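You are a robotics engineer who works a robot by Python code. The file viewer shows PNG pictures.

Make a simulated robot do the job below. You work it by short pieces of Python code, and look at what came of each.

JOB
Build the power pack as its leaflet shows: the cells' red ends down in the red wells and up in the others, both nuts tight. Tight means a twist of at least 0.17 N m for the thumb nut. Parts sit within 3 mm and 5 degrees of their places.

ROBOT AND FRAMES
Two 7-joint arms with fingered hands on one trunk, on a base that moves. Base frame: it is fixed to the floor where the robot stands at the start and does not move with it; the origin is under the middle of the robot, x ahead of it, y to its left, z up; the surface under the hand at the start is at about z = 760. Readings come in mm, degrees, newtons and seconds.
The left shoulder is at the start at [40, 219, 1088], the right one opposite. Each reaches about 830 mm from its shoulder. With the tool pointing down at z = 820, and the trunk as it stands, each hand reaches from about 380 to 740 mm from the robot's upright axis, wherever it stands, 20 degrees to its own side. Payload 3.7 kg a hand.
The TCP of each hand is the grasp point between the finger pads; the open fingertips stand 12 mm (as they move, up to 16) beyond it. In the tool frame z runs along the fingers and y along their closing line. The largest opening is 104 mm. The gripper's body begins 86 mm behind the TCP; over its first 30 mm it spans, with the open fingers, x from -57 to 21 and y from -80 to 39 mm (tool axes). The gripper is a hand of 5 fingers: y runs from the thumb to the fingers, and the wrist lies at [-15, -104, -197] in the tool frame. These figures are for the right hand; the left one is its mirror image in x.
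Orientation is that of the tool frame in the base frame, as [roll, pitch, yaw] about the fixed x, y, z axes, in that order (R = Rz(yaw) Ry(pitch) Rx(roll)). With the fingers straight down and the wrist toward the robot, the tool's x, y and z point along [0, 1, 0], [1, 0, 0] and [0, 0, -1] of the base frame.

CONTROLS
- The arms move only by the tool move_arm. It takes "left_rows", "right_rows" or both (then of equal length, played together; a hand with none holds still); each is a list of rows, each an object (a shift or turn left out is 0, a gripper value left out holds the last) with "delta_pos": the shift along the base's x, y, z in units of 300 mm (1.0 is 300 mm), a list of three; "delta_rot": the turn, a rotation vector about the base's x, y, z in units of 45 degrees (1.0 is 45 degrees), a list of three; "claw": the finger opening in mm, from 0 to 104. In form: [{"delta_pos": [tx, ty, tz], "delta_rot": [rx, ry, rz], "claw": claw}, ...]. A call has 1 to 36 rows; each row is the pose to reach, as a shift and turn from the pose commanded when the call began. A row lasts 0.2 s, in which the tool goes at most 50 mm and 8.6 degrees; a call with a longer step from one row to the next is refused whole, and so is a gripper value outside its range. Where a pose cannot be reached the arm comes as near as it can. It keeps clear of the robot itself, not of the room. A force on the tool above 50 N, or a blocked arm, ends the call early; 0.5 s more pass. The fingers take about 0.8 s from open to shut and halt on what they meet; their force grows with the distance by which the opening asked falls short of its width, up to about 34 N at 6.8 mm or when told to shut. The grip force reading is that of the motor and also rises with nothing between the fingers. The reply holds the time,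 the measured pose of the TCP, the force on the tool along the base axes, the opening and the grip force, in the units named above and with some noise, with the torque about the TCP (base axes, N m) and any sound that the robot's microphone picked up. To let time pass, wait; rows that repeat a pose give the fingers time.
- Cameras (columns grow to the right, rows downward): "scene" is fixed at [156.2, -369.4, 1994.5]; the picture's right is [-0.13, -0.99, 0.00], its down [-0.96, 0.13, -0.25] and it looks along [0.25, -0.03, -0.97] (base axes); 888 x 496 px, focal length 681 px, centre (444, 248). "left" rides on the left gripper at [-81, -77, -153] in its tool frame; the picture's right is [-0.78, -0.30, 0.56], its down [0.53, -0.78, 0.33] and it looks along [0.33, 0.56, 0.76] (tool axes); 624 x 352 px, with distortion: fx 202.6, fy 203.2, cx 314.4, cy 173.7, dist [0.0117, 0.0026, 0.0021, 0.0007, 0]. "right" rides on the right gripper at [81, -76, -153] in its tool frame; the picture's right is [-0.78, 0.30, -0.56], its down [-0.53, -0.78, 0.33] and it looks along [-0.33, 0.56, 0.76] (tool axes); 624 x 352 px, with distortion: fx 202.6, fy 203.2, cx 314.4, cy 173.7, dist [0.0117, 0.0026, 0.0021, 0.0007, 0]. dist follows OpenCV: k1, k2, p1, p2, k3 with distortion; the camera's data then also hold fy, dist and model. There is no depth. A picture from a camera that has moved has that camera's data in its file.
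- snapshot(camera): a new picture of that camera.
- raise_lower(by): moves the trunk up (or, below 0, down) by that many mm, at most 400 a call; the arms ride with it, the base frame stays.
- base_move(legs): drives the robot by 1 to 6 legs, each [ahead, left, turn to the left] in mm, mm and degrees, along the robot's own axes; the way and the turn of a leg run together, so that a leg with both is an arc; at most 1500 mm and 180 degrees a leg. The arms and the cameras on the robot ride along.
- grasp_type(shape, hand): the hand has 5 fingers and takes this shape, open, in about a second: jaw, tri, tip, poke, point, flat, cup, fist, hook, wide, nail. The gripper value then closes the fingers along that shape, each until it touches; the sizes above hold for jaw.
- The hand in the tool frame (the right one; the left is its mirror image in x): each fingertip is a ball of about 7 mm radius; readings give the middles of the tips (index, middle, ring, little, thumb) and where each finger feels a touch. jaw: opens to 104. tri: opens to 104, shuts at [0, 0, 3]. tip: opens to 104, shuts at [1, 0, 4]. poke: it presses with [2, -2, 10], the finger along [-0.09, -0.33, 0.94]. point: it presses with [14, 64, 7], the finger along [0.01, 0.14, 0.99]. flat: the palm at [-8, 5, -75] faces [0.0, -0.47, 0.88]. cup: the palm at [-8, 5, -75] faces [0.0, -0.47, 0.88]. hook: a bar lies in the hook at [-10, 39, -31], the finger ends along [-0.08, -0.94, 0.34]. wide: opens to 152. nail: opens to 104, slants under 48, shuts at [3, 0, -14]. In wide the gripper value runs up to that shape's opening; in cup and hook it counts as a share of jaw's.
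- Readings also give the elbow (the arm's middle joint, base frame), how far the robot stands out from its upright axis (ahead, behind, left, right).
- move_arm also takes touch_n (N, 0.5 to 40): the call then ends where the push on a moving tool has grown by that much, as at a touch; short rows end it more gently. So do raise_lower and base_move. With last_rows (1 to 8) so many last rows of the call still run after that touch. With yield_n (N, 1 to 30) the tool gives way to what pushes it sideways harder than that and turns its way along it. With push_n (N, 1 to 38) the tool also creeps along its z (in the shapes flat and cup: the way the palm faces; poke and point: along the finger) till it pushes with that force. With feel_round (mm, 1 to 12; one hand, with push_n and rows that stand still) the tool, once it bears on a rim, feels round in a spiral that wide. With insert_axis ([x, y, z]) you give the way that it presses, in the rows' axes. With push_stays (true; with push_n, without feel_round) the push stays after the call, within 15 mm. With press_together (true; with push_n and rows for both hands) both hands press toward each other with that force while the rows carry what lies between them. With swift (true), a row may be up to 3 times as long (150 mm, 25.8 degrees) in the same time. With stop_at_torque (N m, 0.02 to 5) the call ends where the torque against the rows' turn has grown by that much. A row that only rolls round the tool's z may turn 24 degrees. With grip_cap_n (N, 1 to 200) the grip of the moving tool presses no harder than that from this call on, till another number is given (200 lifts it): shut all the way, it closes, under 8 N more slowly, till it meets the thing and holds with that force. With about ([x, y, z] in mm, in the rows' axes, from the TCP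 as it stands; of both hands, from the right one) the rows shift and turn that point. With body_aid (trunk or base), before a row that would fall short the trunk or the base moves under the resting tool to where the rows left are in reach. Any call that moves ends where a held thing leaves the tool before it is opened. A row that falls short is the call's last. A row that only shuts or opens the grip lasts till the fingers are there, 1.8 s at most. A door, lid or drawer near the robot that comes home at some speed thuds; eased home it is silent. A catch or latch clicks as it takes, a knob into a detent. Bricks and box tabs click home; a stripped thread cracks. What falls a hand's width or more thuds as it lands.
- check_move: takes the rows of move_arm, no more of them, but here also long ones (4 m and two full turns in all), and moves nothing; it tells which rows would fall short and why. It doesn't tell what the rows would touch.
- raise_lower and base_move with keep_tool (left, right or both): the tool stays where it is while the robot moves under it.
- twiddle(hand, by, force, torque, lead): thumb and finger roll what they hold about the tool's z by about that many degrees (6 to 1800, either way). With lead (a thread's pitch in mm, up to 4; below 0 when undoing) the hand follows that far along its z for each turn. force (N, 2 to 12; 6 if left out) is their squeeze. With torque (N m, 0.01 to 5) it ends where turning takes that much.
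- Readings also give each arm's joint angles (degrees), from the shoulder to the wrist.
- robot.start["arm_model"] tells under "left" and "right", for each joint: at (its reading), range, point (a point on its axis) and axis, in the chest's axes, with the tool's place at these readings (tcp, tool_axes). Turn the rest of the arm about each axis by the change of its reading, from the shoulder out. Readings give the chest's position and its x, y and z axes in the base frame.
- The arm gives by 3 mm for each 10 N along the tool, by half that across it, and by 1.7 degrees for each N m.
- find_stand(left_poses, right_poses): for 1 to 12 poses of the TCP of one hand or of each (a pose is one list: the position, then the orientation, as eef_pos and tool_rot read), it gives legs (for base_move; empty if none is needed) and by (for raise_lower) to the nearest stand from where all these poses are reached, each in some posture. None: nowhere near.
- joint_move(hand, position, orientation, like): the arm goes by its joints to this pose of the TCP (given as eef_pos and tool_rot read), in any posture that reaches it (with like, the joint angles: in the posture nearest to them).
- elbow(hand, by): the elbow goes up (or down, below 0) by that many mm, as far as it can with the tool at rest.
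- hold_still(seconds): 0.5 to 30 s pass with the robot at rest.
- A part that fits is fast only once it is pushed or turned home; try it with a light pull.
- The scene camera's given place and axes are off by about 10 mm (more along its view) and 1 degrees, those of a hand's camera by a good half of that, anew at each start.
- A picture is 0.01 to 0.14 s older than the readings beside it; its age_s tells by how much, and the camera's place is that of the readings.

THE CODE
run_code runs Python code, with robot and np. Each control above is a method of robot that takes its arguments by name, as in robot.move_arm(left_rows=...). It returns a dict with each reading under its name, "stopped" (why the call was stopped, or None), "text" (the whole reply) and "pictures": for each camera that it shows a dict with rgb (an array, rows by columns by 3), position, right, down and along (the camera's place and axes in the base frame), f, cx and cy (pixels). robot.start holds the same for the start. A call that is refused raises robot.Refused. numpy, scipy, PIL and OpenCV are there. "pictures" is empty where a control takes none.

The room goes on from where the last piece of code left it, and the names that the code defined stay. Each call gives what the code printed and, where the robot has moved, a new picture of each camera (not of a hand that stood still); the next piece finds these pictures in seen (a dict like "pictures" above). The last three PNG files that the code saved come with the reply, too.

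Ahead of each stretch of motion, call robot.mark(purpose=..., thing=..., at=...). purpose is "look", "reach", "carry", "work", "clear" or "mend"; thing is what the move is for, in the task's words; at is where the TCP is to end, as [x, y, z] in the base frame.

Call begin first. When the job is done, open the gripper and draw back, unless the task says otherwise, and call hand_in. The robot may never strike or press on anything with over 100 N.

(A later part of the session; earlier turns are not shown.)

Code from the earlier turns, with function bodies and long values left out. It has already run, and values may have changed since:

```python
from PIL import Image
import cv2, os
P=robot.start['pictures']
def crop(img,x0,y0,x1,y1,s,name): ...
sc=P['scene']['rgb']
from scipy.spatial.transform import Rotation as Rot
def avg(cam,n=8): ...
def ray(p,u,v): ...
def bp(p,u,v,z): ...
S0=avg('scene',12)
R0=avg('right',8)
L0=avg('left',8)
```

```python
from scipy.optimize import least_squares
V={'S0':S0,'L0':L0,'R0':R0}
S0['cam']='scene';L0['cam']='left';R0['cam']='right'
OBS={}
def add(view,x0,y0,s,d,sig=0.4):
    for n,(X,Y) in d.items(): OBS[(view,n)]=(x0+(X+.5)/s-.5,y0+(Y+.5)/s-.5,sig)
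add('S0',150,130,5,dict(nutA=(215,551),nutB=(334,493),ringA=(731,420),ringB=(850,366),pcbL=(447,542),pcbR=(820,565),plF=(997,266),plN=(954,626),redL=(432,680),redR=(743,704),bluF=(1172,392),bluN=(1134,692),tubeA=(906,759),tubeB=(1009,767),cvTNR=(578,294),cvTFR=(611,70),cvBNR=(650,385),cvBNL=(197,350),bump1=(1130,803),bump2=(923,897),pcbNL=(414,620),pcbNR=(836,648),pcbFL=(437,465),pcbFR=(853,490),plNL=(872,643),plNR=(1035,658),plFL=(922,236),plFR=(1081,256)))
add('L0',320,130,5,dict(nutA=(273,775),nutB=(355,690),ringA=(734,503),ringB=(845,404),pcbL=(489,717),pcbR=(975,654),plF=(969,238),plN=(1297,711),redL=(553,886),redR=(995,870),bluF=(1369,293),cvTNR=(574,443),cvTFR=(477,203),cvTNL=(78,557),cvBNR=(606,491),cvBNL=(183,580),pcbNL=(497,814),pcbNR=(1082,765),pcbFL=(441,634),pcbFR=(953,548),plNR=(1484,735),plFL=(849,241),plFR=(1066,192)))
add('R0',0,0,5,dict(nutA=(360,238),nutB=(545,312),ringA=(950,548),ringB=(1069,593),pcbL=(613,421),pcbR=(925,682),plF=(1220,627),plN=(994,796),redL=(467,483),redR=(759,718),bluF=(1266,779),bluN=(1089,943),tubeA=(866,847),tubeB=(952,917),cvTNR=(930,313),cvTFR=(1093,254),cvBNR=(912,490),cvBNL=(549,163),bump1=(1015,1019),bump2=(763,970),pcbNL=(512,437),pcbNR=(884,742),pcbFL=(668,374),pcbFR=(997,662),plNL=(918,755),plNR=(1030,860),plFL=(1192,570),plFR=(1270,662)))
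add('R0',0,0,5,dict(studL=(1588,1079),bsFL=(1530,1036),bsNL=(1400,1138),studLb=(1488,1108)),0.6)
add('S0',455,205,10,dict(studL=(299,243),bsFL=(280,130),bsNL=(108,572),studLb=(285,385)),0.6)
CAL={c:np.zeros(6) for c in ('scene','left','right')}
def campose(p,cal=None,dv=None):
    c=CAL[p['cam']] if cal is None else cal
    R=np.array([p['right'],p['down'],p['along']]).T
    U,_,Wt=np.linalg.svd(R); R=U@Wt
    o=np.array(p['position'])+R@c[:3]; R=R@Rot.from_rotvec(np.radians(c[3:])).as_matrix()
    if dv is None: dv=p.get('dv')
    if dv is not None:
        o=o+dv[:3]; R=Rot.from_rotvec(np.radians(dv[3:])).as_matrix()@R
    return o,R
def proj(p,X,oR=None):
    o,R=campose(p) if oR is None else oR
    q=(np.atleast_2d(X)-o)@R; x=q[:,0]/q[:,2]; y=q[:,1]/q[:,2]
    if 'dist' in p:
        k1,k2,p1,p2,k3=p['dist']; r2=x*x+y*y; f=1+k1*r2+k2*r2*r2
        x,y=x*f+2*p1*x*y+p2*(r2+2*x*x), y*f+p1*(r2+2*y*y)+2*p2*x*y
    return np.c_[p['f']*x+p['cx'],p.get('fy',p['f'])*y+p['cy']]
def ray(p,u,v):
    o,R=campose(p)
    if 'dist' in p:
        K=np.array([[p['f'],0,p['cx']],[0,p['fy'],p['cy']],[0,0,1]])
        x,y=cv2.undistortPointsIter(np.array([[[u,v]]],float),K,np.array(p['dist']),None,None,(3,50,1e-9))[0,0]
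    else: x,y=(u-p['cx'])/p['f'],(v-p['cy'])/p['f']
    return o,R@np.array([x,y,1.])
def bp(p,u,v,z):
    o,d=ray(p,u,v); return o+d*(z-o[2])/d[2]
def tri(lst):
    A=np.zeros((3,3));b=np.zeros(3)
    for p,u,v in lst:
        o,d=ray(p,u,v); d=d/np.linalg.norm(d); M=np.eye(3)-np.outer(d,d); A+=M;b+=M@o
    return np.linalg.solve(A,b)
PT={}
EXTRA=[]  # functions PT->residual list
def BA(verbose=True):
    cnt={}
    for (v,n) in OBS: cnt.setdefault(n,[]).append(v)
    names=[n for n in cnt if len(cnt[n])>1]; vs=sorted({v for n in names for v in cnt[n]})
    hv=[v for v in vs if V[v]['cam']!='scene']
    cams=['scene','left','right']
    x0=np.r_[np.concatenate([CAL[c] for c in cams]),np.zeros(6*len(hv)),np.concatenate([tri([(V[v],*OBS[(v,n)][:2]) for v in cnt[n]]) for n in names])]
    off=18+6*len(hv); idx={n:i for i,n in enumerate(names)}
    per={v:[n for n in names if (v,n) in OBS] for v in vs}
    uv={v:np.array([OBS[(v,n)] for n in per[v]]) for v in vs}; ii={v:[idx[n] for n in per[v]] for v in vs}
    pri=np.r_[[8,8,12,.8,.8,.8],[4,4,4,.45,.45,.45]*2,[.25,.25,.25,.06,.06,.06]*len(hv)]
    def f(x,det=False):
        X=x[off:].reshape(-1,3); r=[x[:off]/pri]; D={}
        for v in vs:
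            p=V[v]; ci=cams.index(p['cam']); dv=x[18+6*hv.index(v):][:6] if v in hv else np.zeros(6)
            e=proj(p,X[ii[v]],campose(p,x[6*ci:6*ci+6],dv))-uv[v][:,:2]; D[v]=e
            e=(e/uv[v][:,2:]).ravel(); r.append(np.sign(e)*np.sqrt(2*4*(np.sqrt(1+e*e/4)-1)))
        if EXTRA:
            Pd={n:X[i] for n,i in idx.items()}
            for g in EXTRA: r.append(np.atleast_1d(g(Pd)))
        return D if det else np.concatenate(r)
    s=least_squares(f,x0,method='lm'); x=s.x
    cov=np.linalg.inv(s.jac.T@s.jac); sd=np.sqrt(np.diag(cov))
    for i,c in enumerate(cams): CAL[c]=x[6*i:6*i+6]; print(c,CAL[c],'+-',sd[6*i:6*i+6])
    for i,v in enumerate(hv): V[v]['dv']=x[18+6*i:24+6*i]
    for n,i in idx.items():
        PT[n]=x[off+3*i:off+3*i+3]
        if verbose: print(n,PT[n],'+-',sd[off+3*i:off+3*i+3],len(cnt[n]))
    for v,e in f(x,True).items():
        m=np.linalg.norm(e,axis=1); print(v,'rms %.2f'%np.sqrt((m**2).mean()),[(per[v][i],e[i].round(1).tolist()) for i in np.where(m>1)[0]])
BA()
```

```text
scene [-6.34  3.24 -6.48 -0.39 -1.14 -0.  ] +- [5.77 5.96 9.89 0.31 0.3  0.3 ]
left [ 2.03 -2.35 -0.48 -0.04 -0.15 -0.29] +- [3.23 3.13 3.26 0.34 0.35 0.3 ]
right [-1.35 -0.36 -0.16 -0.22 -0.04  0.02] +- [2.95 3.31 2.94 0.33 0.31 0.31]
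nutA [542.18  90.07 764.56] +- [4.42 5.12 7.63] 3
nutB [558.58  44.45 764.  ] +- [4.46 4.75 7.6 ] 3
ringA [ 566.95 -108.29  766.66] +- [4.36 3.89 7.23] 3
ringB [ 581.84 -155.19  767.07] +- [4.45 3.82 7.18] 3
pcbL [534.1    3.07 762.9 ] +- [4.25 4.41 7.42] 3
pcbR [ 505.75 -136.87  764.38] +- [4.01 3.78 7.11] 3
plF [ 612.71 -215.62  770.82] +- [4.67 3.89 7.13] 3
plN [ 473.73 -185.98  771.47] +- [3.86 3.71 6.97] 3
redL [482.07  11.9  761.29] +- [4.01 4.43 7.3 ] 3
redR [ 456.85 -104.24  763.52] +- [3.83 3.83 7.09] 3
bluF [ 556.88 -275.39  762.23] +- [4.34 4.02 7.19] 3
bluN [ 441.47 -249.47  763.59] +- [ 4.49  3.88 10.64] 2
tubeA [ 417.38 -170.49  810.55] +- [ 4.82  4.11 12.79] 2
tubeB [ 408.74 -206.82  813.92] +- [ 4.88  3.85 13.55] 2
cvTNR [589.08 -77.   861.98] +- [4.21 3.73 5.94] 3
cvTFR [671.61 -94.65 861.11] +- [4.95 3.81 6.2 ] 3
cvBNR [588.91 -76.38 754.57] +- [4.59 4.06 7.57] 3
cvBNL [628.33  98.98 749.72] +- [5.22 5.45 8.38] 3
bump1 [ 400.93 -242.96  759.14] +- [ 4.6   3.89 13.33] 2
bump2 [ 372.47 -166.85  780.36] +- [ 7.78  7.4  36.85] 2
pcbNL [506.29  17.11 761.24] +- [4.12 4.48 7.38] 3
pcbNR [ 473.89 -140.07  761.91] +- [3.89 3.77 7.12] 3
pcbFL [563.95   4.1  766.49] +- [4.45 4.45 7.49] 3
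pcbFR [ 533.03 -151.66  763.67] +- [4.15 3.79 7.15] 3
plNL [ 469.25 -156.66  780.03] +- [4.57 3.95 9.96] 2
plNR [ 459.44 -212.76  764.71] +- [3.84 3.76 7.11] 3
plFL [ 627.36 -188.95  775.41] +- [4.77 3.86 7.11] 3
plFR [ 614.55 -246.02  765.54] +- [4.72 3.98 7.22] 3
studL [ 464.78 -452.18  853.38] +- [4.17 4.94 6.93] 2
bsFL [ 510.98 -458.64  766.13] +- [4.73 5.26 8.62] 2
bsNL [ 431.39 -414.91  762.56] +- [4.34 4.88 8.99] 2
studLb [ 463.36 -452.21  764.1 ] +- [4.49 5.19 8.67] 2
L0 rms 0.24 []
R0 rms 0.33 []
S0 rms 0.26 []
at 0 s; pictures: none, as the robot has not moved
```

```python
robot.mark(purpose="reach",thing="first cell",at=[440,-130,780])
r=robot.grasp_type(shape='tip',hand='right'); print(r['text'])
LAST=r
```

```text
time_s: 0.9
left_eef_pos: [598.7, 8.9, 1069.5]
left_tool_rot: [-179.9, -0.1, 90.0]
left_force: [0.9, -0.5, -0.2]
left_ft_torque: [0.02, -0.02, -0.02]
left_width: 103.9
left_grasp_force: 0.0
left_shape: jaw
left_fingertips: [[-6.0, 58.4, 3.3], [11.1, 59.5, 3.8], [28.2, 60.1, -0.1], [43.2, 57.2, -18.8], [-0.2, -59.8, 2.3]]
left_joint angles: [92.5, 5.3, -55.6, 69.0, 46.4, -101.2, 48.5]
left_elbow: [359.5, 232.7, 1113.6]
right_eef_pos: [362.8, -334.4, 1068.4]
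right_tool_rot: [-179.9, -0.1, 90.0]
right_force: [-0.5, 0.0, -0.2]
right_ft_torque: [-0.03, -0.01, 0.02]
right_width: 102.9
right_grasp_force: 0.0
right_shape: tip
right_fingertips: [[1.4, 58.5, 2.7], [-9.9, -4.2, -41.8], [-24.8, -7.3, -49.4], [-37.7, -9.8, -55.8], [-0.1, -59.5, 1.5]]
right_joint angles: [14.2, 107.4, 17.0, 126.9, 99.1, -75.2, 41.7]
right_elbow: [34.8, -520.1, 1189.1]
trunk travel left (down, up): [-325.0, 146.0]
robot x, y, heading: [0.6, -1.7, -0.3]
stands out: [675.0, 387.0, 307.0, 598.0]
chest position: [2.2, -1.4, 1087.9]
chest axes: [[1.0, 0.0, -0.0013], [0.0, 1.0, 0.0018], [0.0013, -0.0018, 1.0]]
at 1 s; pictures: scene
```

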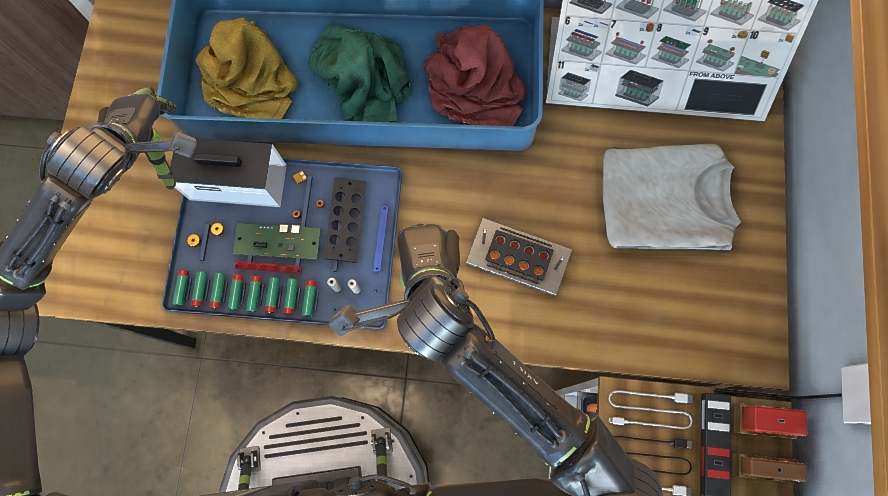

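```python
R1=avg('right',4); R1['cam']='right'
crop(R1['rgb'],200,60,624,352,4,'a.png')
AM=robot.start['arm_model']
def FK(q,hand='right',chest=None,full=False):
    m=AM[hand]; R=np.eye(3); t=np.zeros(3); pts=[];axs=[]
    for i in range(7):
        a=np.array(m['axis'][i]); a=a/np.linalg.norm(a); p=np.array(m['point'][i])
        pts.append(R@p+t); axs.append(R@a)
        Ri=Rot.from_rotvec(a*np.radians(q[i]-m['at'][i])).as_matrix()
        t=R@(p-Ri@p)+t; R=R@Ri
    c=np.array([2.3,-1.4,1087.9]) if chest is None else np.array(chest)
    Ta=np.array(m['tool_axes']).T
    pos=R@np.array(m['tcp'])+t+c; Rt=R@Ta
    if full: return pos,Rt,np.array(pts)+c,np.array(axs)
    return pos,Rt
def IK(pos,Rt,q0,hand='right',chest=None,it=80,center=0.0):
    m=AM[hand]; lo,hi=np.array(m['range']).T; q=np.array(q0,float)
    for k in range(it):
        p,R,pts,axs=FK(q,hand,chest,True)
        e=np.r_[(pos-p)/200,Rot.from_matrix(Rt@R.T).as_rotvec()]
        J=np.vstack([np.cross(axs,p-pts).T/200,axs.T])
        Ji=J.T@np.linalg.inv(J@J.T+1e-3*np.eye(6))
        dq=Ji@e
        if center and k<it-8:
            z=(q-(lo+hi)/2)/((hi-lo)/2); dq+=(np.eye(7)-Ji@J)@(-center*z**5)
        elif np.linalg.norm(e)<1e-4: break
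        dq=np.degrees(dq); s=np.abs(dq).max()
        if s>15:dq*=15/s
        q=np.clip(q+dq,lo,hi)
    return q,np.linalg.norm(e[:3])*200,np.degrees(np.linalg.norm(e[3:])),np.minimum(q-lo,hi-q).min()
print(FK(LAST['right_joint angles']))
def Rz(a): return Rot.from_euler('z',a,degrees=True).as_matrix()
def Ry(a): return Rot.from_euler('y',a,degrees=True).as_matrix()
def Rx(a): return Rot.from_euler('x',a,degrees=True).as_matrix()
def TR(az,tilt=0,lean=0):
    # az: azimuth of tool y (thumb->finger). tilt>0: index side (tool +x) goes down. lean>0: wrist (-y side) goes down
    R0=np.array([[0,1,0],[1,0,0],[0,0,-1.]]).T
    return Rz(az)@R0@Ry(-tilt)@Rx(-lean)
print(TR(90,45), TR(0,0,30))
q0=LAST['right_joint angles']
for nm,pos in dict(c1=[455,105,770],c4=[435,10,770],c8=[415,-125,770]).items():
    for az in (78.5,-101.5):
      for tilt in (-45,-30,0,30,45):
        q,ep,er,mg=IK(np.array(pos),TR(az,tilt),q0,center=.3); print(nm,az,tilt,q.round(0),round(ep,1),round(er,1),round(mg))
```

```text
(array([ 362.1 , -330.57, 1072.35]), array([[ 0.,  1.,  0.],
       [ 1., -0., -0.],
       [-0.,  0., -1.]]))
[[-0.71  0.    0.71]
 [ 0.    1.   -0.  ]
 [-0.71  0.   -0.71]] [[ 0.    0.87  0.5 ]
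 [ 1.    0.    0.  ]
 [ 0.    0.5  -0.87]]
c1 78.5 -45 [-66. 147.  60.  72. 164. -52. -47.] 308.8 34.8 0
c1 78.5 -30 [-66. 147.  56.  80. 164. -39. -50.] 275.5 29.5 0
c1 78.5 0 [-66. 147.  37.  99.  60.   1.  51.] 224.3 32.4 0
c1 78.5 30 [-66. 147.  54. 117.  20. -47.  63.] 258.4 29.5 0
c1 78.5 45 [-66. 147.  52. 126.   7. -72.  65.] 308.2 36.4 0
c1 -101.5 -45 [ -66.  147.   69.  111.   77. -109.  172.] 374.7 23.4 0
c1 -101.5 -30 [-66. 147.  65. 105.  85. -98. 172.] 350.5 16.0 0
c1 -101.5 0 [-66. 147.  57.  88. 111. -83. 172.] 329.1 36.2 0
c1 -101.5 30 [-66. 147.  58.  69. 132. -96. 160.] 361.5 52.2 0
c1 -101.5 45 [ -66.  147.   57.   61.  141. -103.  146.] 379.7 54.2 0
c4 78.5 -45 [-66. 147.  55.  74. 164. -57. -53.] 233.3 29.0 0
c4 78.5 -30 [-66. 147.  50.  83. 164. -43. -57.] 191.4 21.8 0
c4 78.5 0 [-66. 147.  34. 104.  18.   4.  84.] 122.6 21.1 0
c4 78.5 30 [-66. 147.  47. 122.  12. -42.  63.] 152.7 17.9 0
c4 78.5 45 [-66. 147.  44. 130.  -1. -65.  64.] 202.4 24.1 0
c4 -101.5 -45 [ -66.  147.   67.  118.   74. -113.  172.] 300.9 25.8 0
c4 -101.5 -30 [ -66.  147.   64.  111.   81. -101.  172.] 269.3 15.8 0
c4 -101.5 0 [-66. 147.  56.  94. 107. -85. 172.] 241.8 28.2 0
c4 -101.5 30 [-66. 147.  56.  74. 128. -96. 156.] 276.4 42.7 0
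c4 -101.5 45 [ -66.  147.   53.   66.  137. -103.  142.] 298.0 45.5 0
c8 78.5 -45 [-66. 147.  45.  74. 164. -67. -63.] 155.9 24.1 0
c8 78.5 -30 [-66. 147.  41.  84. 164. -51. -69.] 102.6 15.7 0
c8 78.5 0 [-66. 140.  38. 109. 133. -17. -52.] 37.6 4.4 0
c8 78.5 30 [-66. 144.  28. 128. -10. -31.  71.] 15.1 1.8 0
c8 78.5 45 [-66. 147.  23. 133. -22. -55.  73.] 57.7 6.7 0
c8 -101.5 -45 [ -66.  147.   63.  126.   64. -115.  172.] 213.7 30.0 0
c8 -101.5 -30 [ -66.  147.   60.  120.   74. -105.  172.] 179.5 20.2 0
c8 -101.5 0 [-66. 147.  52. 102. 100. -87. 172.] 134.7 15.8 0
c8 -101.5 30 [-66. 147.  50.  81. 121. -96. 148.] 170.9 28.7 0
c8 -101.5 45 [ -66.  147.   47.   71.  130. -103.  133.] 198.6 33.0 0
at 1 s; pictures: a.png
```

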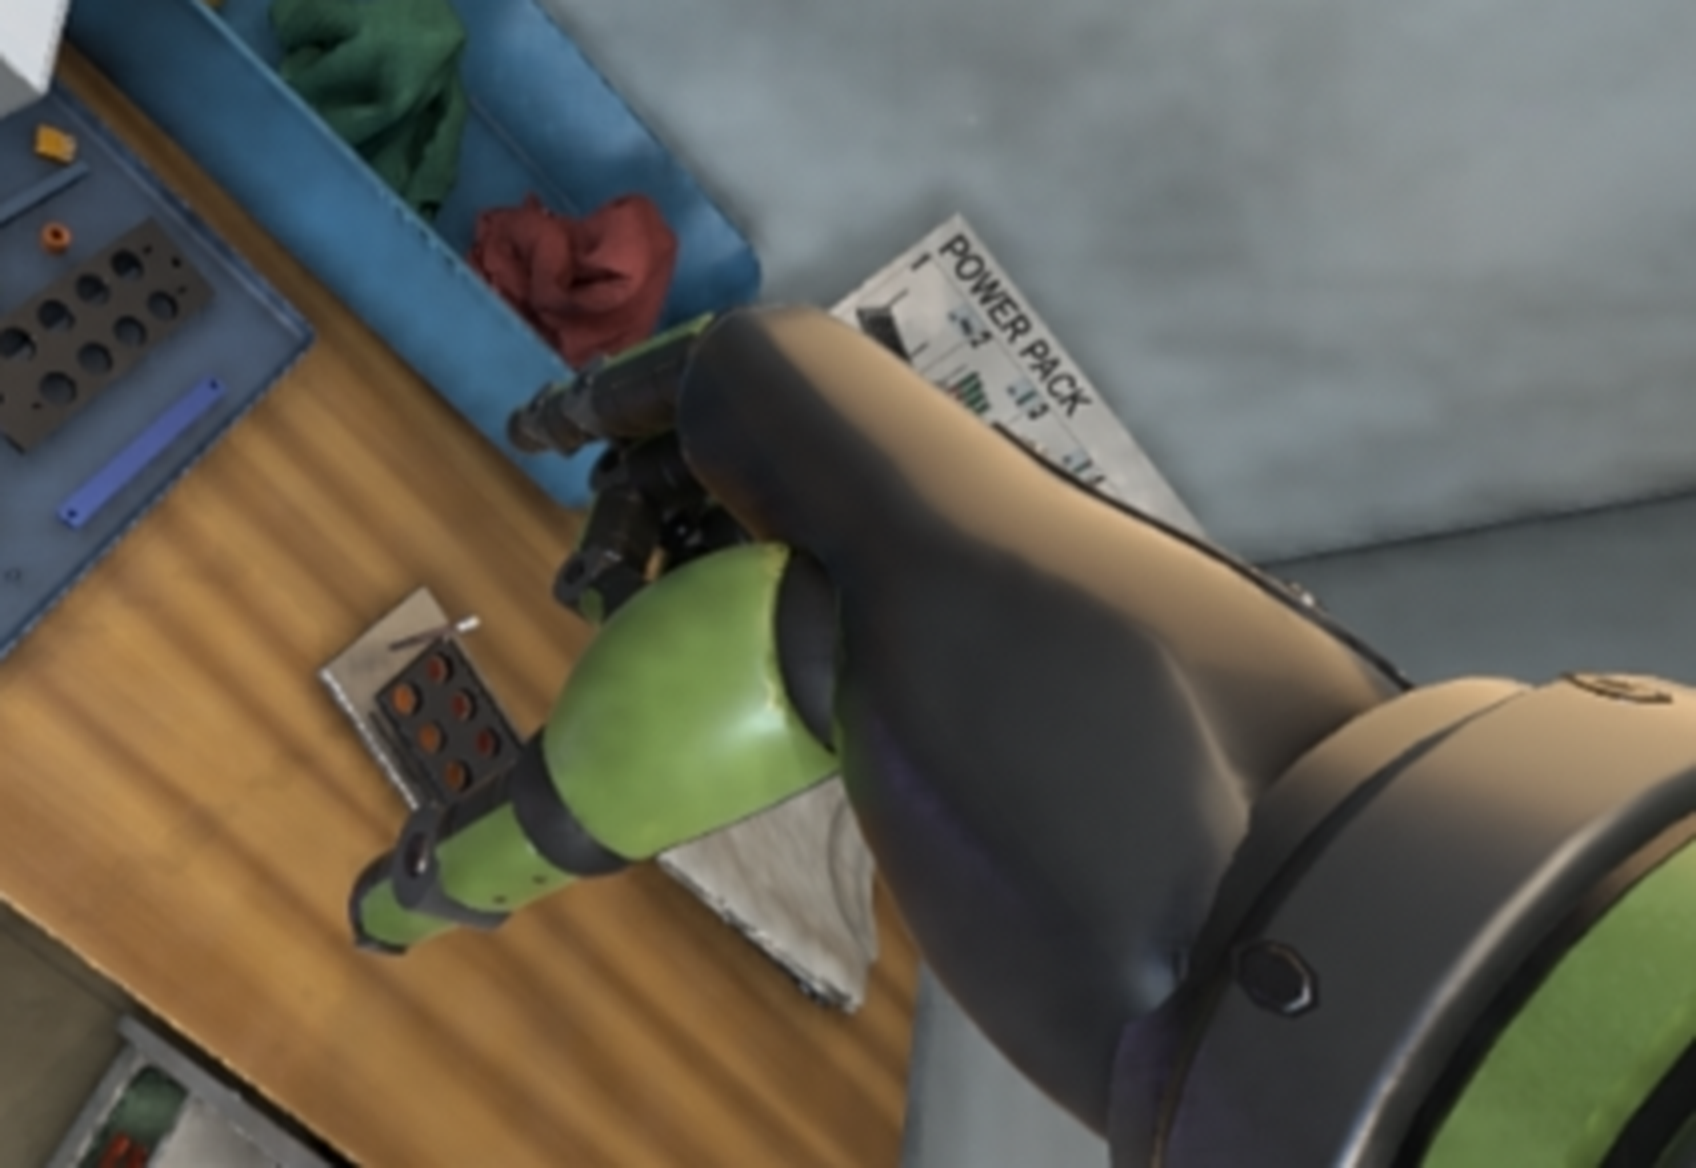

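```python
def IK(pos,Rt,q0,hand='right',chest=None,w=0.02):
    m=AM[hand]; lo,hi=np.array(m['range']).T; mid=(lo+hi)/2; hw=(hi-lo)/2
    def f(q):
        p,R=FK(q,hand,chest)
        return np.r_[(p-pos)/200,Rot.from_matrix(R@Rt.T).as_rotvec(),w*((q-mid)/hw)**3]
    def jac(q):
        p,R,pts,axs=FK(q,hand,chest,True)
        return np.vstack([np.cross(axs,p-pts).T/200*np.pi/180,axs.T*np.pi/180,np.diag(w*3*((q-mid)/hw)**2/hw)])
    s=least_squares(f,np.clip(q0,lo+1,hi-1),jac,bounds=(lo,hi),max_nfev=60)
    q=s.x; return q,np.linalg.norm(s.fun[:3])*200,np.degrees(np.linalg.norm(s.fun[3:6])),np.minimum(q-lo,hi-q).min()
qs=[80,20,40,80,0,-30,0]
for nm,pos in dict(c1=[455,105,770],c4=[435,10,770],c8=[415,-125,770]).items():
    for az in (78.5,):
      for tilt in (-45,-30,0,30,45):
        q,ep,er,mg=IK(np.array(pos),TR(az,tilt),qs); print(nm,az,tilt,q.round(0),round(ep,1),round(er,1),round(mg),FK(q,full=True)[2][3].round(0))
for az in (-75,-30,15,60,105,150):
    for tilt in (-45,0,45,60):
        q,ep,er,mg=IK(np.array([430,-520,825]),TR(az,tilt),qs); print('base',az,tilt,q.round(0),round(ep,1),round(er,1),round(mg),FK(q,full=True)[2][3].round(0))
def cur(hand='right',r=None):
    r=LAST if r is None else r
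    return np.array(r[hand+'_eef_pos']),Rot.from_euler('xyz',r[hand+'_tool_rot'],degrees=True).as_matrix()
def row(p0,R0,p,R,claw=None):
    d={'delta_pos':((np.array(p)-p0)/300).tolist(),'delta_rot':(Rot.from_matrix(R@R0.T).as_rotvec()/(np.pi/4)).tolist()}
    if claw is not None: d['claw']=float(claw)
    return d
p0,Rc=cur()
for pos in ([455,105,770],[415,-125,770]):
    print(robot.check_move(right_rows=[row(p0,Rc,np.array(pos)+[0,0,60],TR(78.5,-35)),row(p0,Rc,pos,TR(78.5,-35))])['text'])
```

```text
c1 78.5 -45 [ 65.  -7. -63.  26. 108. -85. -40.] 0.2 0.1 16 [ 327. -160.  964.]
c1 78.5 -30 [ 63.   3. -69.  54. 102. -72. -30.] 0.0 0.0 26 [ 328. -218.  953.]
c1 78.5 0 [ 64.  12. -77.  85.  71. -58. -12.] 0.0 0.0 35 [ 325. -266.  956.]
c1 78.5 30 [ 54.  12. -77. 102.  26. -64.  -2.] 0.1 0.0 35 [ 297. -266.  907.]
c1 78.5 45 [ 45.  10. -77. 106.   4. -66.  -5.] 0.0 0.0 33 [ 266. -258.  868.]
c4 78.5 -45 [ 59.  14. -65.  54. 112. -84. -33.] 0.0 0.0 31 [ 313. -275.  936.]
c4 78.5 -30 [ 59.  20. -67.  72. 103. -74. -29.] 0.0 0.0 41 [ 306. -311.  940.]
c4 78.5 0 [ 59.  29. -73. 100.  73. -59. -15.] 0.0 0.0 44 [ 292. -354.  948.]
c4 78.5 30 [ 44.  28. -68. 117.  28. -65. -10.] 0.1 0.0 27 [ 248. -350.  887.]
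c4 78.5 45 [ 32.  25. -65. 121.   6. -65. -16.] 0.0 0.0 23 [ 205. -338.  844.]
c8 78.5 -45 [ 57.  33. -66.  65. 119. -89. -39.] 0.0 0.0 26 [ 277. -376.  946.]
c8 78.5 -30 [ 56.  40. -65.  81. 110. -78. -38.] 0.0 0.0 37 [ 257. -408.  953.]
c8 78.5 0 [ 52.  50. -64. 109.  84. -59. -30.] 0.0 0.0 35 [ 216. -452.  963.]
c8 78.5 30 [ 24.  48. -44. 128.  42. -58. -29.] 0.1 0.0 16 [ 144. -446.  892.]
c8 78.5 45 [  9.  44. -38. 132.  21. -53. -34.] 0.1 0.0 12 [  95. -431.  858.]
base -75 -45 [ -7.  25.  36. 118.  19. -69.  70.] 0.0 0.0 26 [  22. -364.  807.]
base -75 0 [ 40.  -2.  44. 104. -46. -91.  12.] 0.0 0.0 21 [ 258. -219.  856.]
base -75 45 [ 52.  -3.  43.  68. -90. -90.  11.] 0.0 0.0 20 [ 300. -213.  906.]
base -75 60 [  55.   -1.   45.   53. -103.  -93.   13.] 0.0 0.0 22 [ 310. -226.  920.]
base -30 -45 [-11.  47.  38.  90.  81. -64.  16.] 0.0 0.0 51 [  17. -458.  881.]
base -30 0 [ 15.  30.  30. 107.  19. -97.   6.] 0.1 0.0 18 [ 126. -389.  834.]
base -30 45 [ 24.   5.  22. 105. -43. -86. -23.] 0.0 0.0 28 [ 185. -255.  808.]
base -30 60 [ 21.   6.  14. 100. -55. -82. -20.] 0.0 0.0 29 [ 170. -257.  801.]
base 15 -45 [ 38.  63. -18.  37. 114. -93. -38.] 0.0 0.0 22 [ 150. -497.  982.]
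base 15 0 [ -9.  71.  17.  91.  84. -63. -22.] 0.0 0.0 52 [  45. -520.  988.]
base 15 45 [ -9.  44.  20. 119.  19. -68. -24.] 0.0 0.0 25 [  25. -443.  864.]
base 15 60 [ -8.  28.  20. 121.  -1. -61. -38.] 0.0 0.0 23 [  22. -373.  812.]
base 60 -45 [  76.   49.  -88.    8.  131. -115.  -80.] 33.6 9.2 0 [ 258. -444. 1035.]
base 60 0 [ 38.  74. -33.  65. 112. -82. -78.] 0.0 0.0 33 [ 114. -521. 1024.]
base 60 45 [-15.  46.  37. 102.  79. -64. -93.] 0.0 0.0 42 [   3. -456.  881.]
base 60 60 [ -15.   34.   42.  107.   77.  -57. -109.] 0.0 0.0 37 [ -12. -407.  838.]
base 105 -45 [ 88.  27. 147.  20.  28. 115.  49.] 35.6 12.5 0 [ 318. -372. 1065.]
base 105 0 [  77.   60.  -81.   38.  118. -106. -125.] 0.1 0.0 9 [ 211. -484. 1054.]
base 105 45 [   8.   64.   10.   65.  115.  -92. -144.] 0.0 0.0 23 [  79. -506.  960.]
base 105 60 [   3.   55.   25.   65.  113.  -93. -155.] 0.0 0.0 17 [  68. -484.  916.]
base 150 -45 [  70.    4.   69.   39. -107. -115.  172.] 11.3 4.4 0 [ 339. -260.  986.]
base 150 0 [  86.   20.  104.   32. -113. -115.  157.] 0.2 0.1 0 [ 331. -345. 1067.]
base 150 45 [  51.   65.  -39.   46.  113. -115. -172.] 27.6 11.0 0 [ 165. -500. 1009.]
base 150 60 [  35.   63.  -17.   48.  116. -115. -172.] 39.1 15.9 0 [ 142. -499.  980.]
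right hand would fall short: row 1, 2 (row 1: joint 1, 2 at its end (1 is at the shoulder); short by 155.0 mm and 25.0 degrees; another posture of the arm reaches the last pose; with body_aid the robot looks for a place from which the rows are in reach)
right fingertips at the last pose, as now bent (base frame): [[463.0, 165.0, 770.0], [484.0, 97.0, 802.0], [500.0, 90.0, 799.0], [513.0, 86.0, 797.0], [441.0, 50.0, 771.0]]
right hand would fall short: row 1, 2 (row 1: joint 1, 5 at its end (1 is at the shoulder); short by 37.0 mm and 9.0 degrees; another posture of the arm reaches the last pose; with body_aid the robot looks for a place from which the rows are in reach)
right fingertips at the last pose, as now bent (base frame): [[423.0, -65.0, 770.0], [444.0, -133.0, 802.0], [460.0, -140.0, 799.0], [473.0, -144.0, 797.0], [401.0, -180.0, 771.0]]
at 1 s; pictures: scene
```

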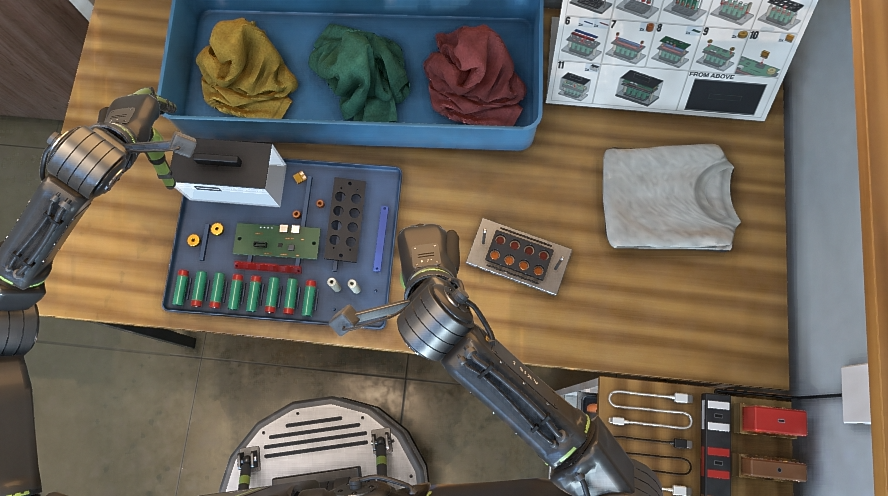

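```python
from PIL import ImageDraw
def ortho(p,c,az,W,H,z=None,s=6,grid=10,gain=1.0,gamma=1.0,marks=()):
    # local frame: a = to the right (az-90), b = ahead (az); picture up = b
    c=np.array(c,float); z=c[2] if z is None else z
    eb=np.array([np.cos(np.radians(az)),np.sin(np.radians(az)),0]); ea=np.array([eb[1],-eb[0],0])
    a=(np.arange(int(W*s))+.5)/s-W/2; b=H/2-(np.arange(int(H*s))+.5)/s
    A,B=np.meshgrid(a,b); X=np.r_[c[:2],z]+A[...,None]*ea+B[...,None]*eb
    uv=proj(p,X.reshape(-1,3)).reshape(len(b),len(a),2).astype(np.float32)
    src=p.get('f32',p['rgb'].astype(np.float32))
    im=cv2.remap(src,uv[...,0],uv[...,1],cv2.INTER_CUBIC)
    im=Image.fromarray((np.clip(im*gain/255,0,1)**gamma*255).astype(np.uint8)); d=ImageDraw.Draw(im,'RGBA')
    if grid:
        for k in range(-int(W/2//grid),int(W/2//grid)+1):
            x=(k*grid+W/2)*s; d.line([x,0,x,H*s],fill=(255,255,0,110 if k==0 else 45)); d.text((x+2,2),str(k*grid),fill=(255,255,0,255))
        for k in range(-int(H/2//grid),int(H/2//grid)+1):
            y=(H/2-k*grid)*s; d.line([0,y,W*s,y],fill=(255,255,0,110 if k==0 else 45)); d.text((2,y+1),str(k*grid),fill=(255,255,0,255))
    for m in marks:
        q=np.array(m[0])[:2]-c[:2]; x=(q@ea[:2]+W/2)*s; y=(H/2-q@eb[:2])*s; rr=m[1]*s
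        d.ellipse([x-rr,y-rr,x+rr,y+rr],outline=(0,255,255,255))
    return im
def loc(c,az,a,b,z=None):
    eb=np.array([np.cos(np.radians(az)),np.sin(np.radians(az)),0]); ea=np.array([eb[1],-eb[0],0])
    q=np.array(c,float)+a*ea+b*eb
    if z is not None:q[2]=z
    return q
def stack(ims,name,horiz=False):
    if horiz:
        o=Image.new('RGB',(sum(i.width for i in ims),max(i.height for i in ims))); x=0
        for i in ims:o.paste(i,(x,0));x+=i.width
    else:
        o=Image.new('RGB',(max(i.width for i in ims),sum(i.height for i in ims))); y=0
        for i in ims:o.paste(i,(0,y));y+=i.height
    o.save(name)
stack([ortho(p,[425,-10,764],-11.5,300,110,s=5) for p in (S0,R0)],'a.png')
stack([ortho(p,[430,-515,772],-28.8,200,110,s=6) for p in (S0,R1)],'b.png')
```

```text
at 1 s; pictures: a.png, b.png
```

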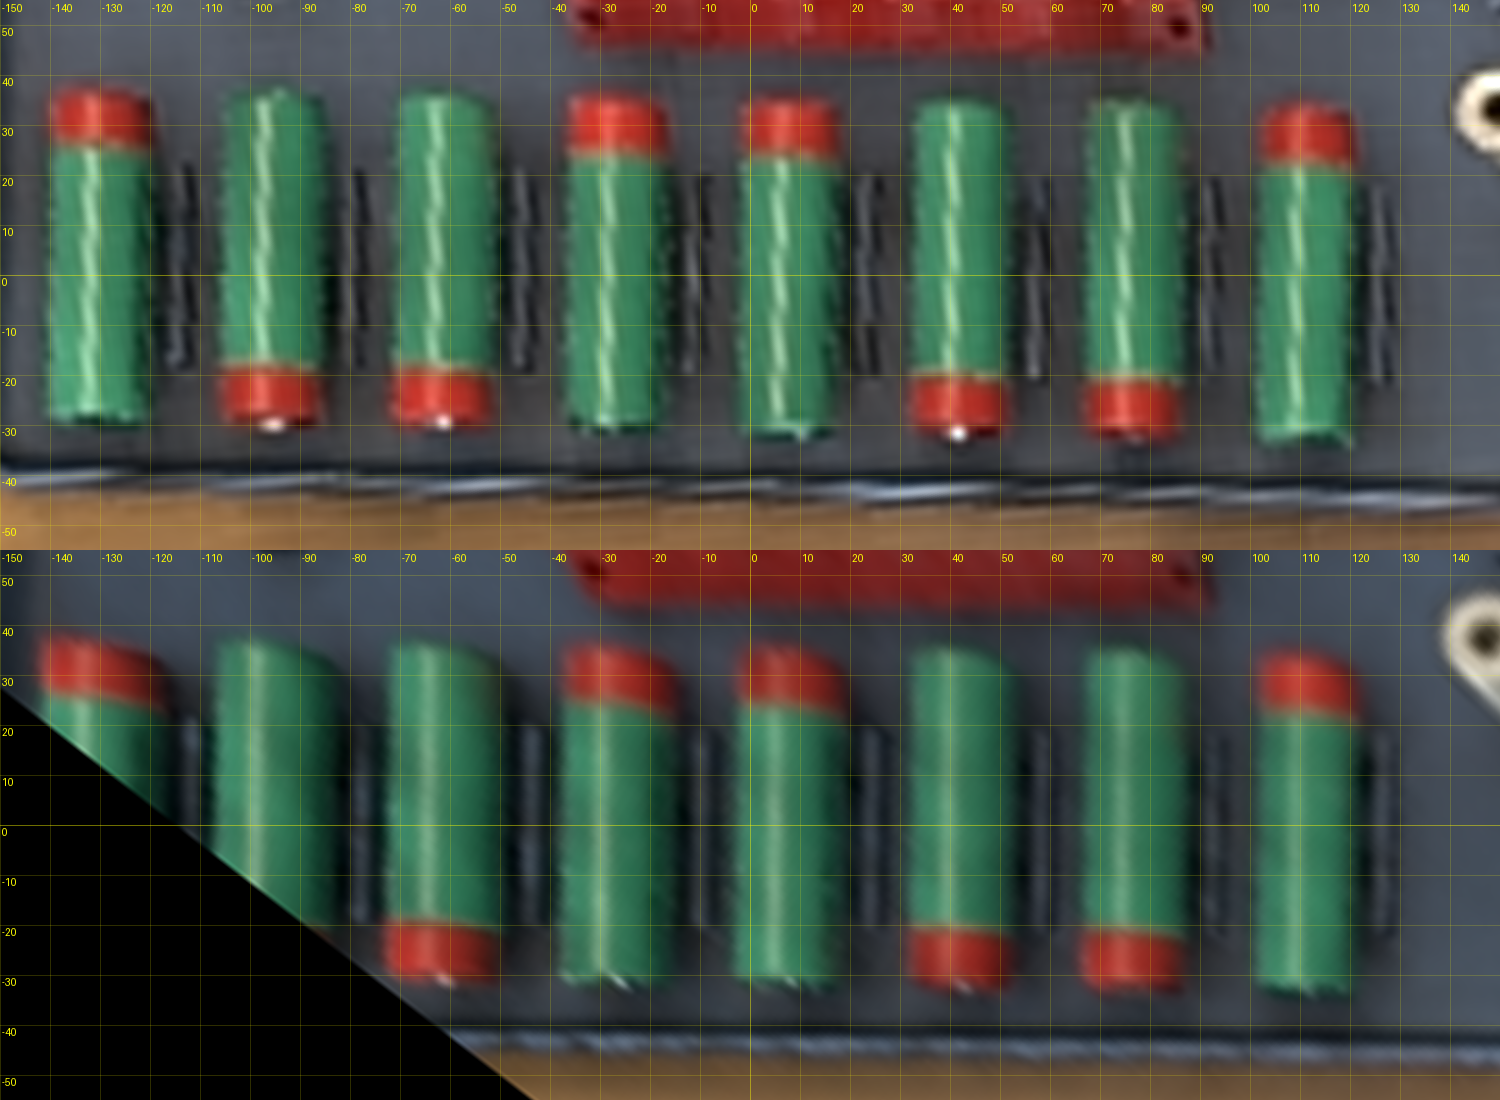

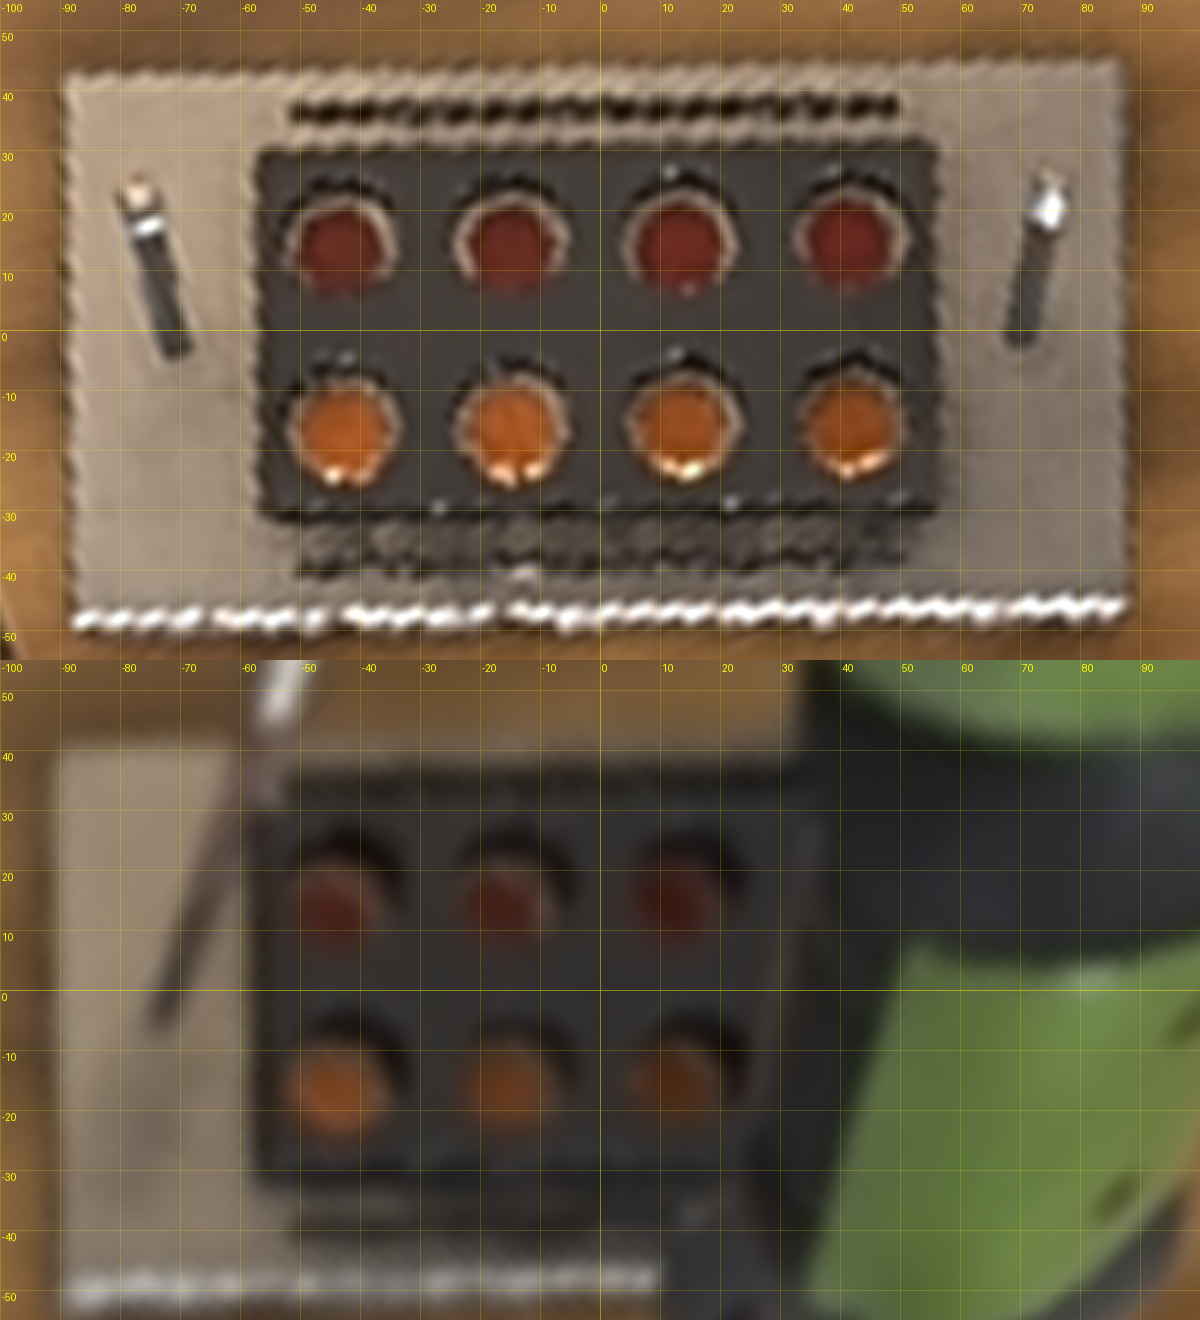

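```python
AZT=-11.9
cells={i+1:loc([425,-10,764],-11.5,a,b) for i,(a,b) in enumerate([(-130,3.5),(-95.7,3.2),(-61.5,2.9),(-27.2,2.5),(7.2,2.1),(42,1.7),(76.3,1.3),(110.7,0.8)])}
g=loc(cells[7],AZT,0,24,870); Rg=TR(AZT+90,-35)
q1,ep,er,mg=IK(g,Rg,qs); print(g,q1,ep,er,mg)
qa=np.array(LAST['right_joint angles'])
for t in np.linspace(0,1,11):
    p,R,pts,_=FK(qa+(q1-qa)*t,full=True); print(round(t,1),p.round(0),R[:,2],'elbow',pts[3].round(0),'wrist',pts[5].round(0))
for az in (-28,0,17,40,62,85,107):
    q,ep,er,mg=IK(np.array([430,-520,825]),TR(az,55),q1); print('base',az,q.round(0),round(ep,1),round(er,1),round(mg),FK(q,full=True)[2][3].round(0))
```

```text
[434.55 -89.98 870.  ] [ 68.23  34.78 -66.29  78.06 118.16 -84.49 -27.17] 0.014654261205492784 0.009891870978056643 30.51439711656255
0.0 [ 362. -331. 1072.] [ 0. -0. -1.] elbow [  35. -519. 1191.] wrist [ 258. -345. 1270.]
0.1 [ 369. -345. 1052.] [-0.05  0.12 -0.99] elbow [  40. -530. 1151.] wrist [ 276. -387. 1251.]
0.2 [ 378. -349. 1026.] [-0.11  0.23 -0.97] elbow [  52. -535. 1112.] wrist [ 298. -419. 1223.]
0.3 [ 388. -341.  998.] [-0.18  0.31 -0.93] elbow [  72. -535. 1076.] wrist [ 325. -439. 1189.]
0.4 [ 400. -322.  971.] [-0.25  0.38 -0.89] elbow [  97. -528. 1044.] wrist [ 357. -445. 1152.]
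0.5 [ 413. -293.  945.] [-0.33  0.41 -0.85] elbow [ 127. -516. 1018.] wrist [ 392. -435. 1117.]
0.6 [ 423. -257.  924.] [-0.4   0.41 -0.82] elbow [ 161. -499.  999.] wrist [ 428. -411. 1085.]
0.7 [ 431. -215.  906.] [-0.47  0.37 -0.8 ] elbow [ 197. -476.  987.] wrist [ 462. -375. 1060.]
0.8 [ 435. -172.  891.] [-0.52  0.31 -0.79] elbow [ 232. -449.  983.] wrist [ 493. -328. 1041.]
0.9 [ 436. -129.  880.] [-0.56  0.22 -0.8 ] elbow [ 265. -419.  986.] wrist [ 518. -275. 1029.]
1.0 [435. -90. 870.] [-0.56  0.12 -0.82] elbow [ 296. -385.  996.] wrist [ 536. -218. 1023.]
base -28 [  71.   65.  -92.  103.   22. -103.   50.] 0.0 0.0 12 [ 182. -499. 1040.]
base 0 [ 30.  78. -52. 118.   6. -80.  33.] 0.0 0.0 26 [  91. -526. 1027.]
base 17 [ 17.  90. -46. 121.   1. -57.  37.] 0.0 0.0 23 [  58. -536. 1081.]
base 40 [ 20. 102. -59. 116. -25. -27.  57.] 0.0 0.0 28 [  34. -533. 1137.]
base 62 [ 22. 104. -63. 104.  58.  18. -38.] 0.0 0.0 40 [  28. -531. 1147.]
base 85 [ 136.  107. -147.   86.  143.  -50. -150.] 0.3 0.1 0 [  -4. -525. 1018.]
base 107 [   6.   59.   18.   63.  114.  -94. -153.] 0.0 0.0 19 [  76. -494.  935.]
at 1 s; pictures: none, as the robot has not moved
```

```python
def brief(r,hand='right'):
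    print('t',r.get('time_s'),'stopped:',r['stopped'],'| pos',r[hand+'_eef_pos'],'rot',r[hand+'_tool_rot'],'F',r[hand+'_force'],'T',r[hand+'_ft_torque'],'w',r[hand+'_width'],'gf',r[hand+'_grasp_force'])
    print('  q',r[hand+'_joint angles'],'tips',r[hand+'_fingertips'][0],r[hand+'_fingertips'][4],'chest',r['chest position'])
    known=('time_s','left_eef','left_tool','left_force:','left_ft','left_width','left_grasp','left_shape','left_fingertips','left_joint','left_elbow','right_eef','right_tool','right_force:','right_ft','right_width','right_grasp','right_shape','right_fingertips','right_joint','right_elbow','trunk travel','robot x','stands out','chest')
    for l in r['text'].split('\n'):
        if l and not l.startswith(known): print('  >>',l)
def eul(R): return Rot.from_matrix(R).as_euler('xyz',degrees=True).tolist()
def shot(name,cam='right',n=4):
    p=avg(cam,n); p['cam']=cam; p['tool']=cur(cam) if cam!='scene' else None; V[name]=p; return p
robot.mark(purpose="reach",thing="cell 7",at=g.tolist())
r=robot.joint_move(hand='right',position=g.tolist(),orientation=eul(Rg),like=q1.tolist()); LAST=r; brief(r)
CMD={'right':(g.copy(),Rg.copy()),'left':cur('left')}
R2=shot('R2'); crop(R2['rgb'],0,0,624,352,3,'a.png')
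```

```text
t 4.0 stopped: None | pos [435.6, -89.6, 869.7] rot [179.7, -35.1, 168.0] F [-0.2, 0.0, 0.6] T [-0.01, -0.02, 0.02] w 104.1 gf 0.0
  q [66.9, 34.4, -63.5, 78.6, 116.4, -85.7, -26.1] tips [1.6, 58.6, 0.9] [-0.1, -59.4, 2.5] chest [4.0, -0.8, 1086.8]
at 4 s; pictures: scene, right, a.png
```

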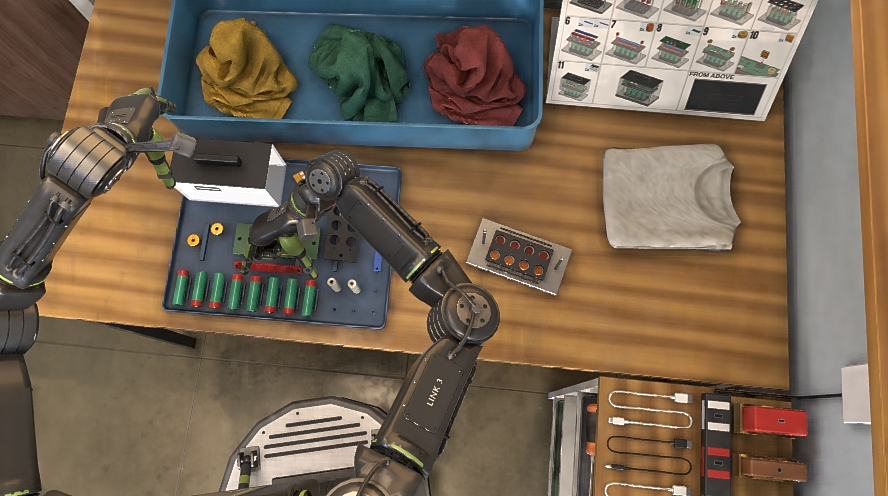

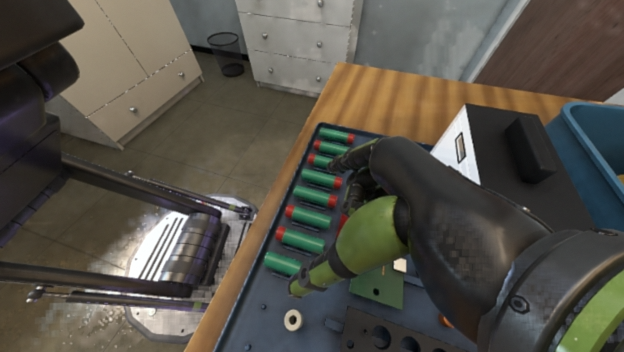

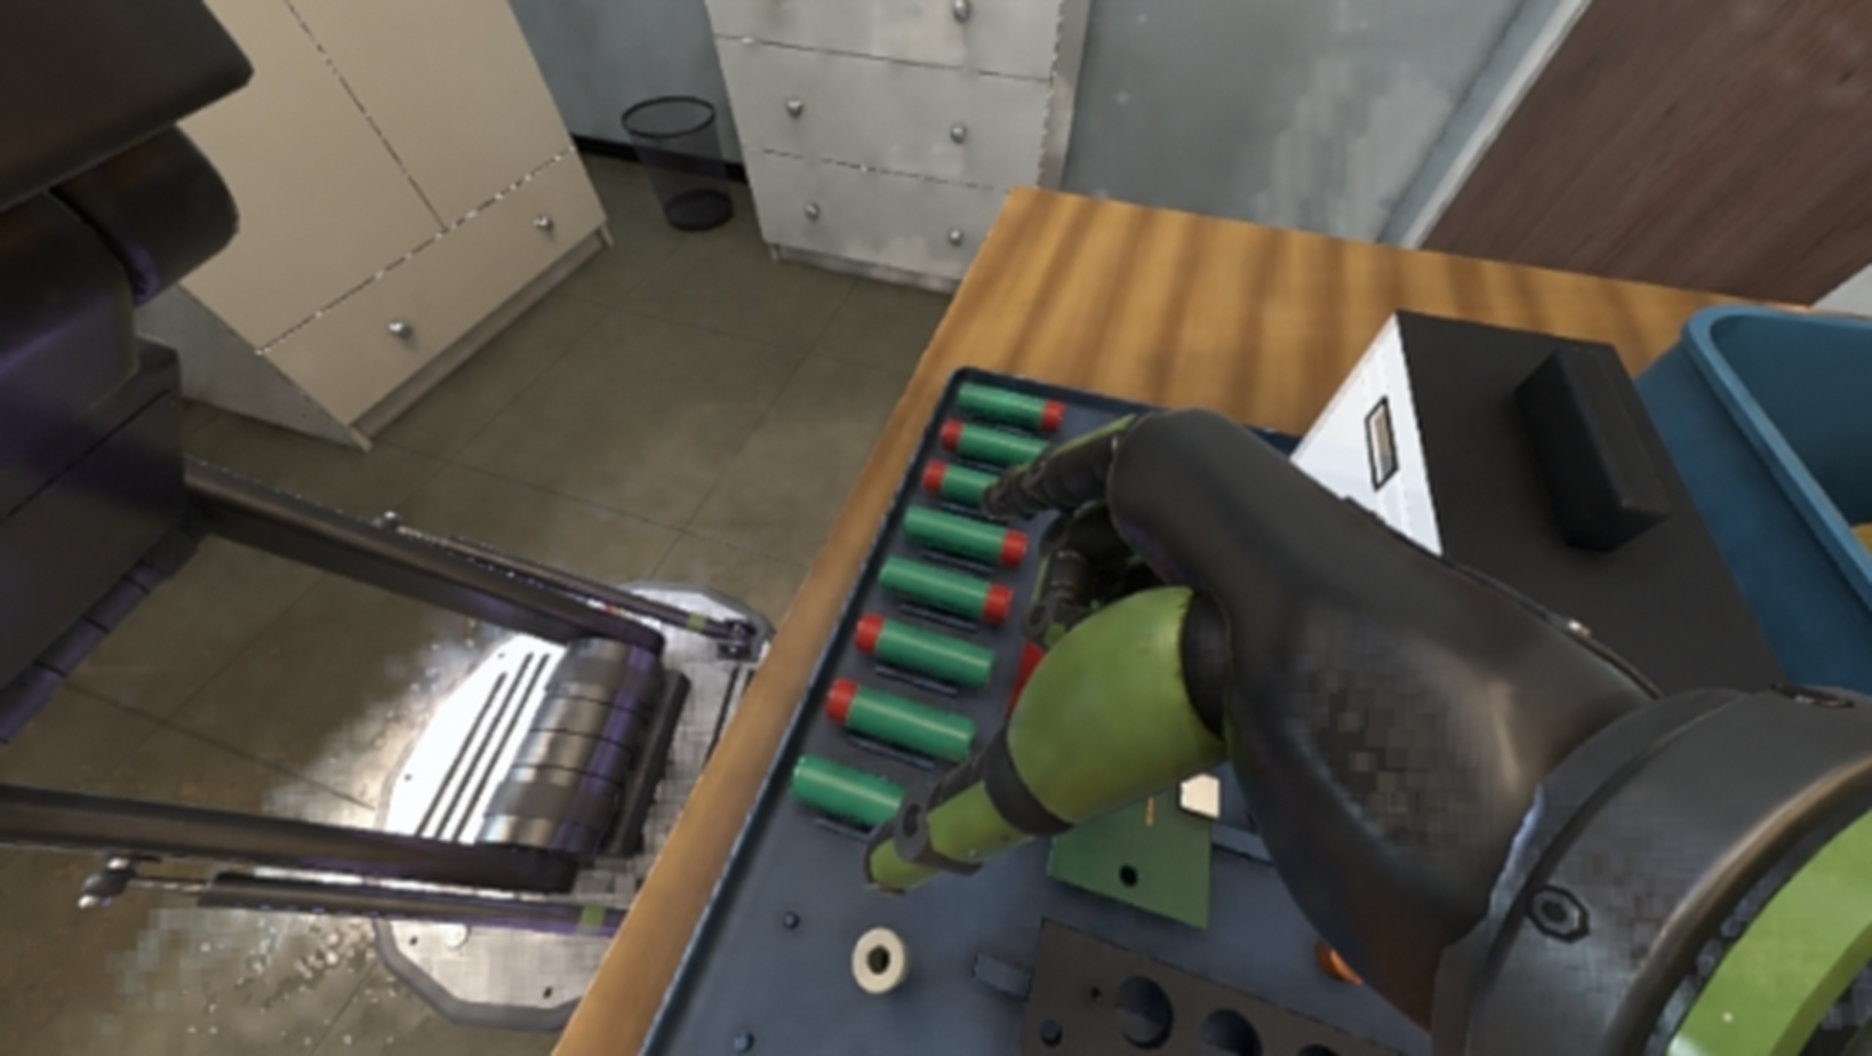

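```python
def zoom(p,x0,y0,x1,y1,s,name=None,pts=None,gain=1.0,gamma=1.0,lines=None):
    src=p.get('f32',p['rgb'].astype(np.float32))[y0:y1,x0:x1]
    im=cv2.resize(src,None,fx=s,fy=s,interpolation=cv2.INTER_CUBIC)
    im=Image.fromarray((np.clip(im*gain/255,0,1)**gamma*255).astype(np.uint8)); d=ImageDraw.Draw(im,'RGBA')
    T=lambda uv:np.c_[(uv[:,0]-x0+.5)*s-.5,(uv[:,1]-y0+.5)*s-.5]
    for n,X in (pts or {}).items():
        x,y=T(proj(p,X))[0]; d.line([x-4,y,x+4,y],fill=(0,255,255,255)); d.line([x,y-4,x,y+4],fill=(0,255,255,255)); d.text((x+5,y+3),n,fill=(0,255,255,255))
    for L in (lines or []):
        d.line([tuple(a) for a in T(proj(p,np.array(L)))],fill=(255,0,255,200))
    if name: im.save(name)
    return im
zoom(R2,235,240,435,352,8,'a.png',PT,gamma=.8)
zoom(R2,420,90,600,200,8,'b.png',PT,gamma=.7)
L1=shot('L1','left'); zoom(L1,324,130,624,352,5,'c.png')
```

```text
at 4 s; pictures: a.png, b.png, c.png
```

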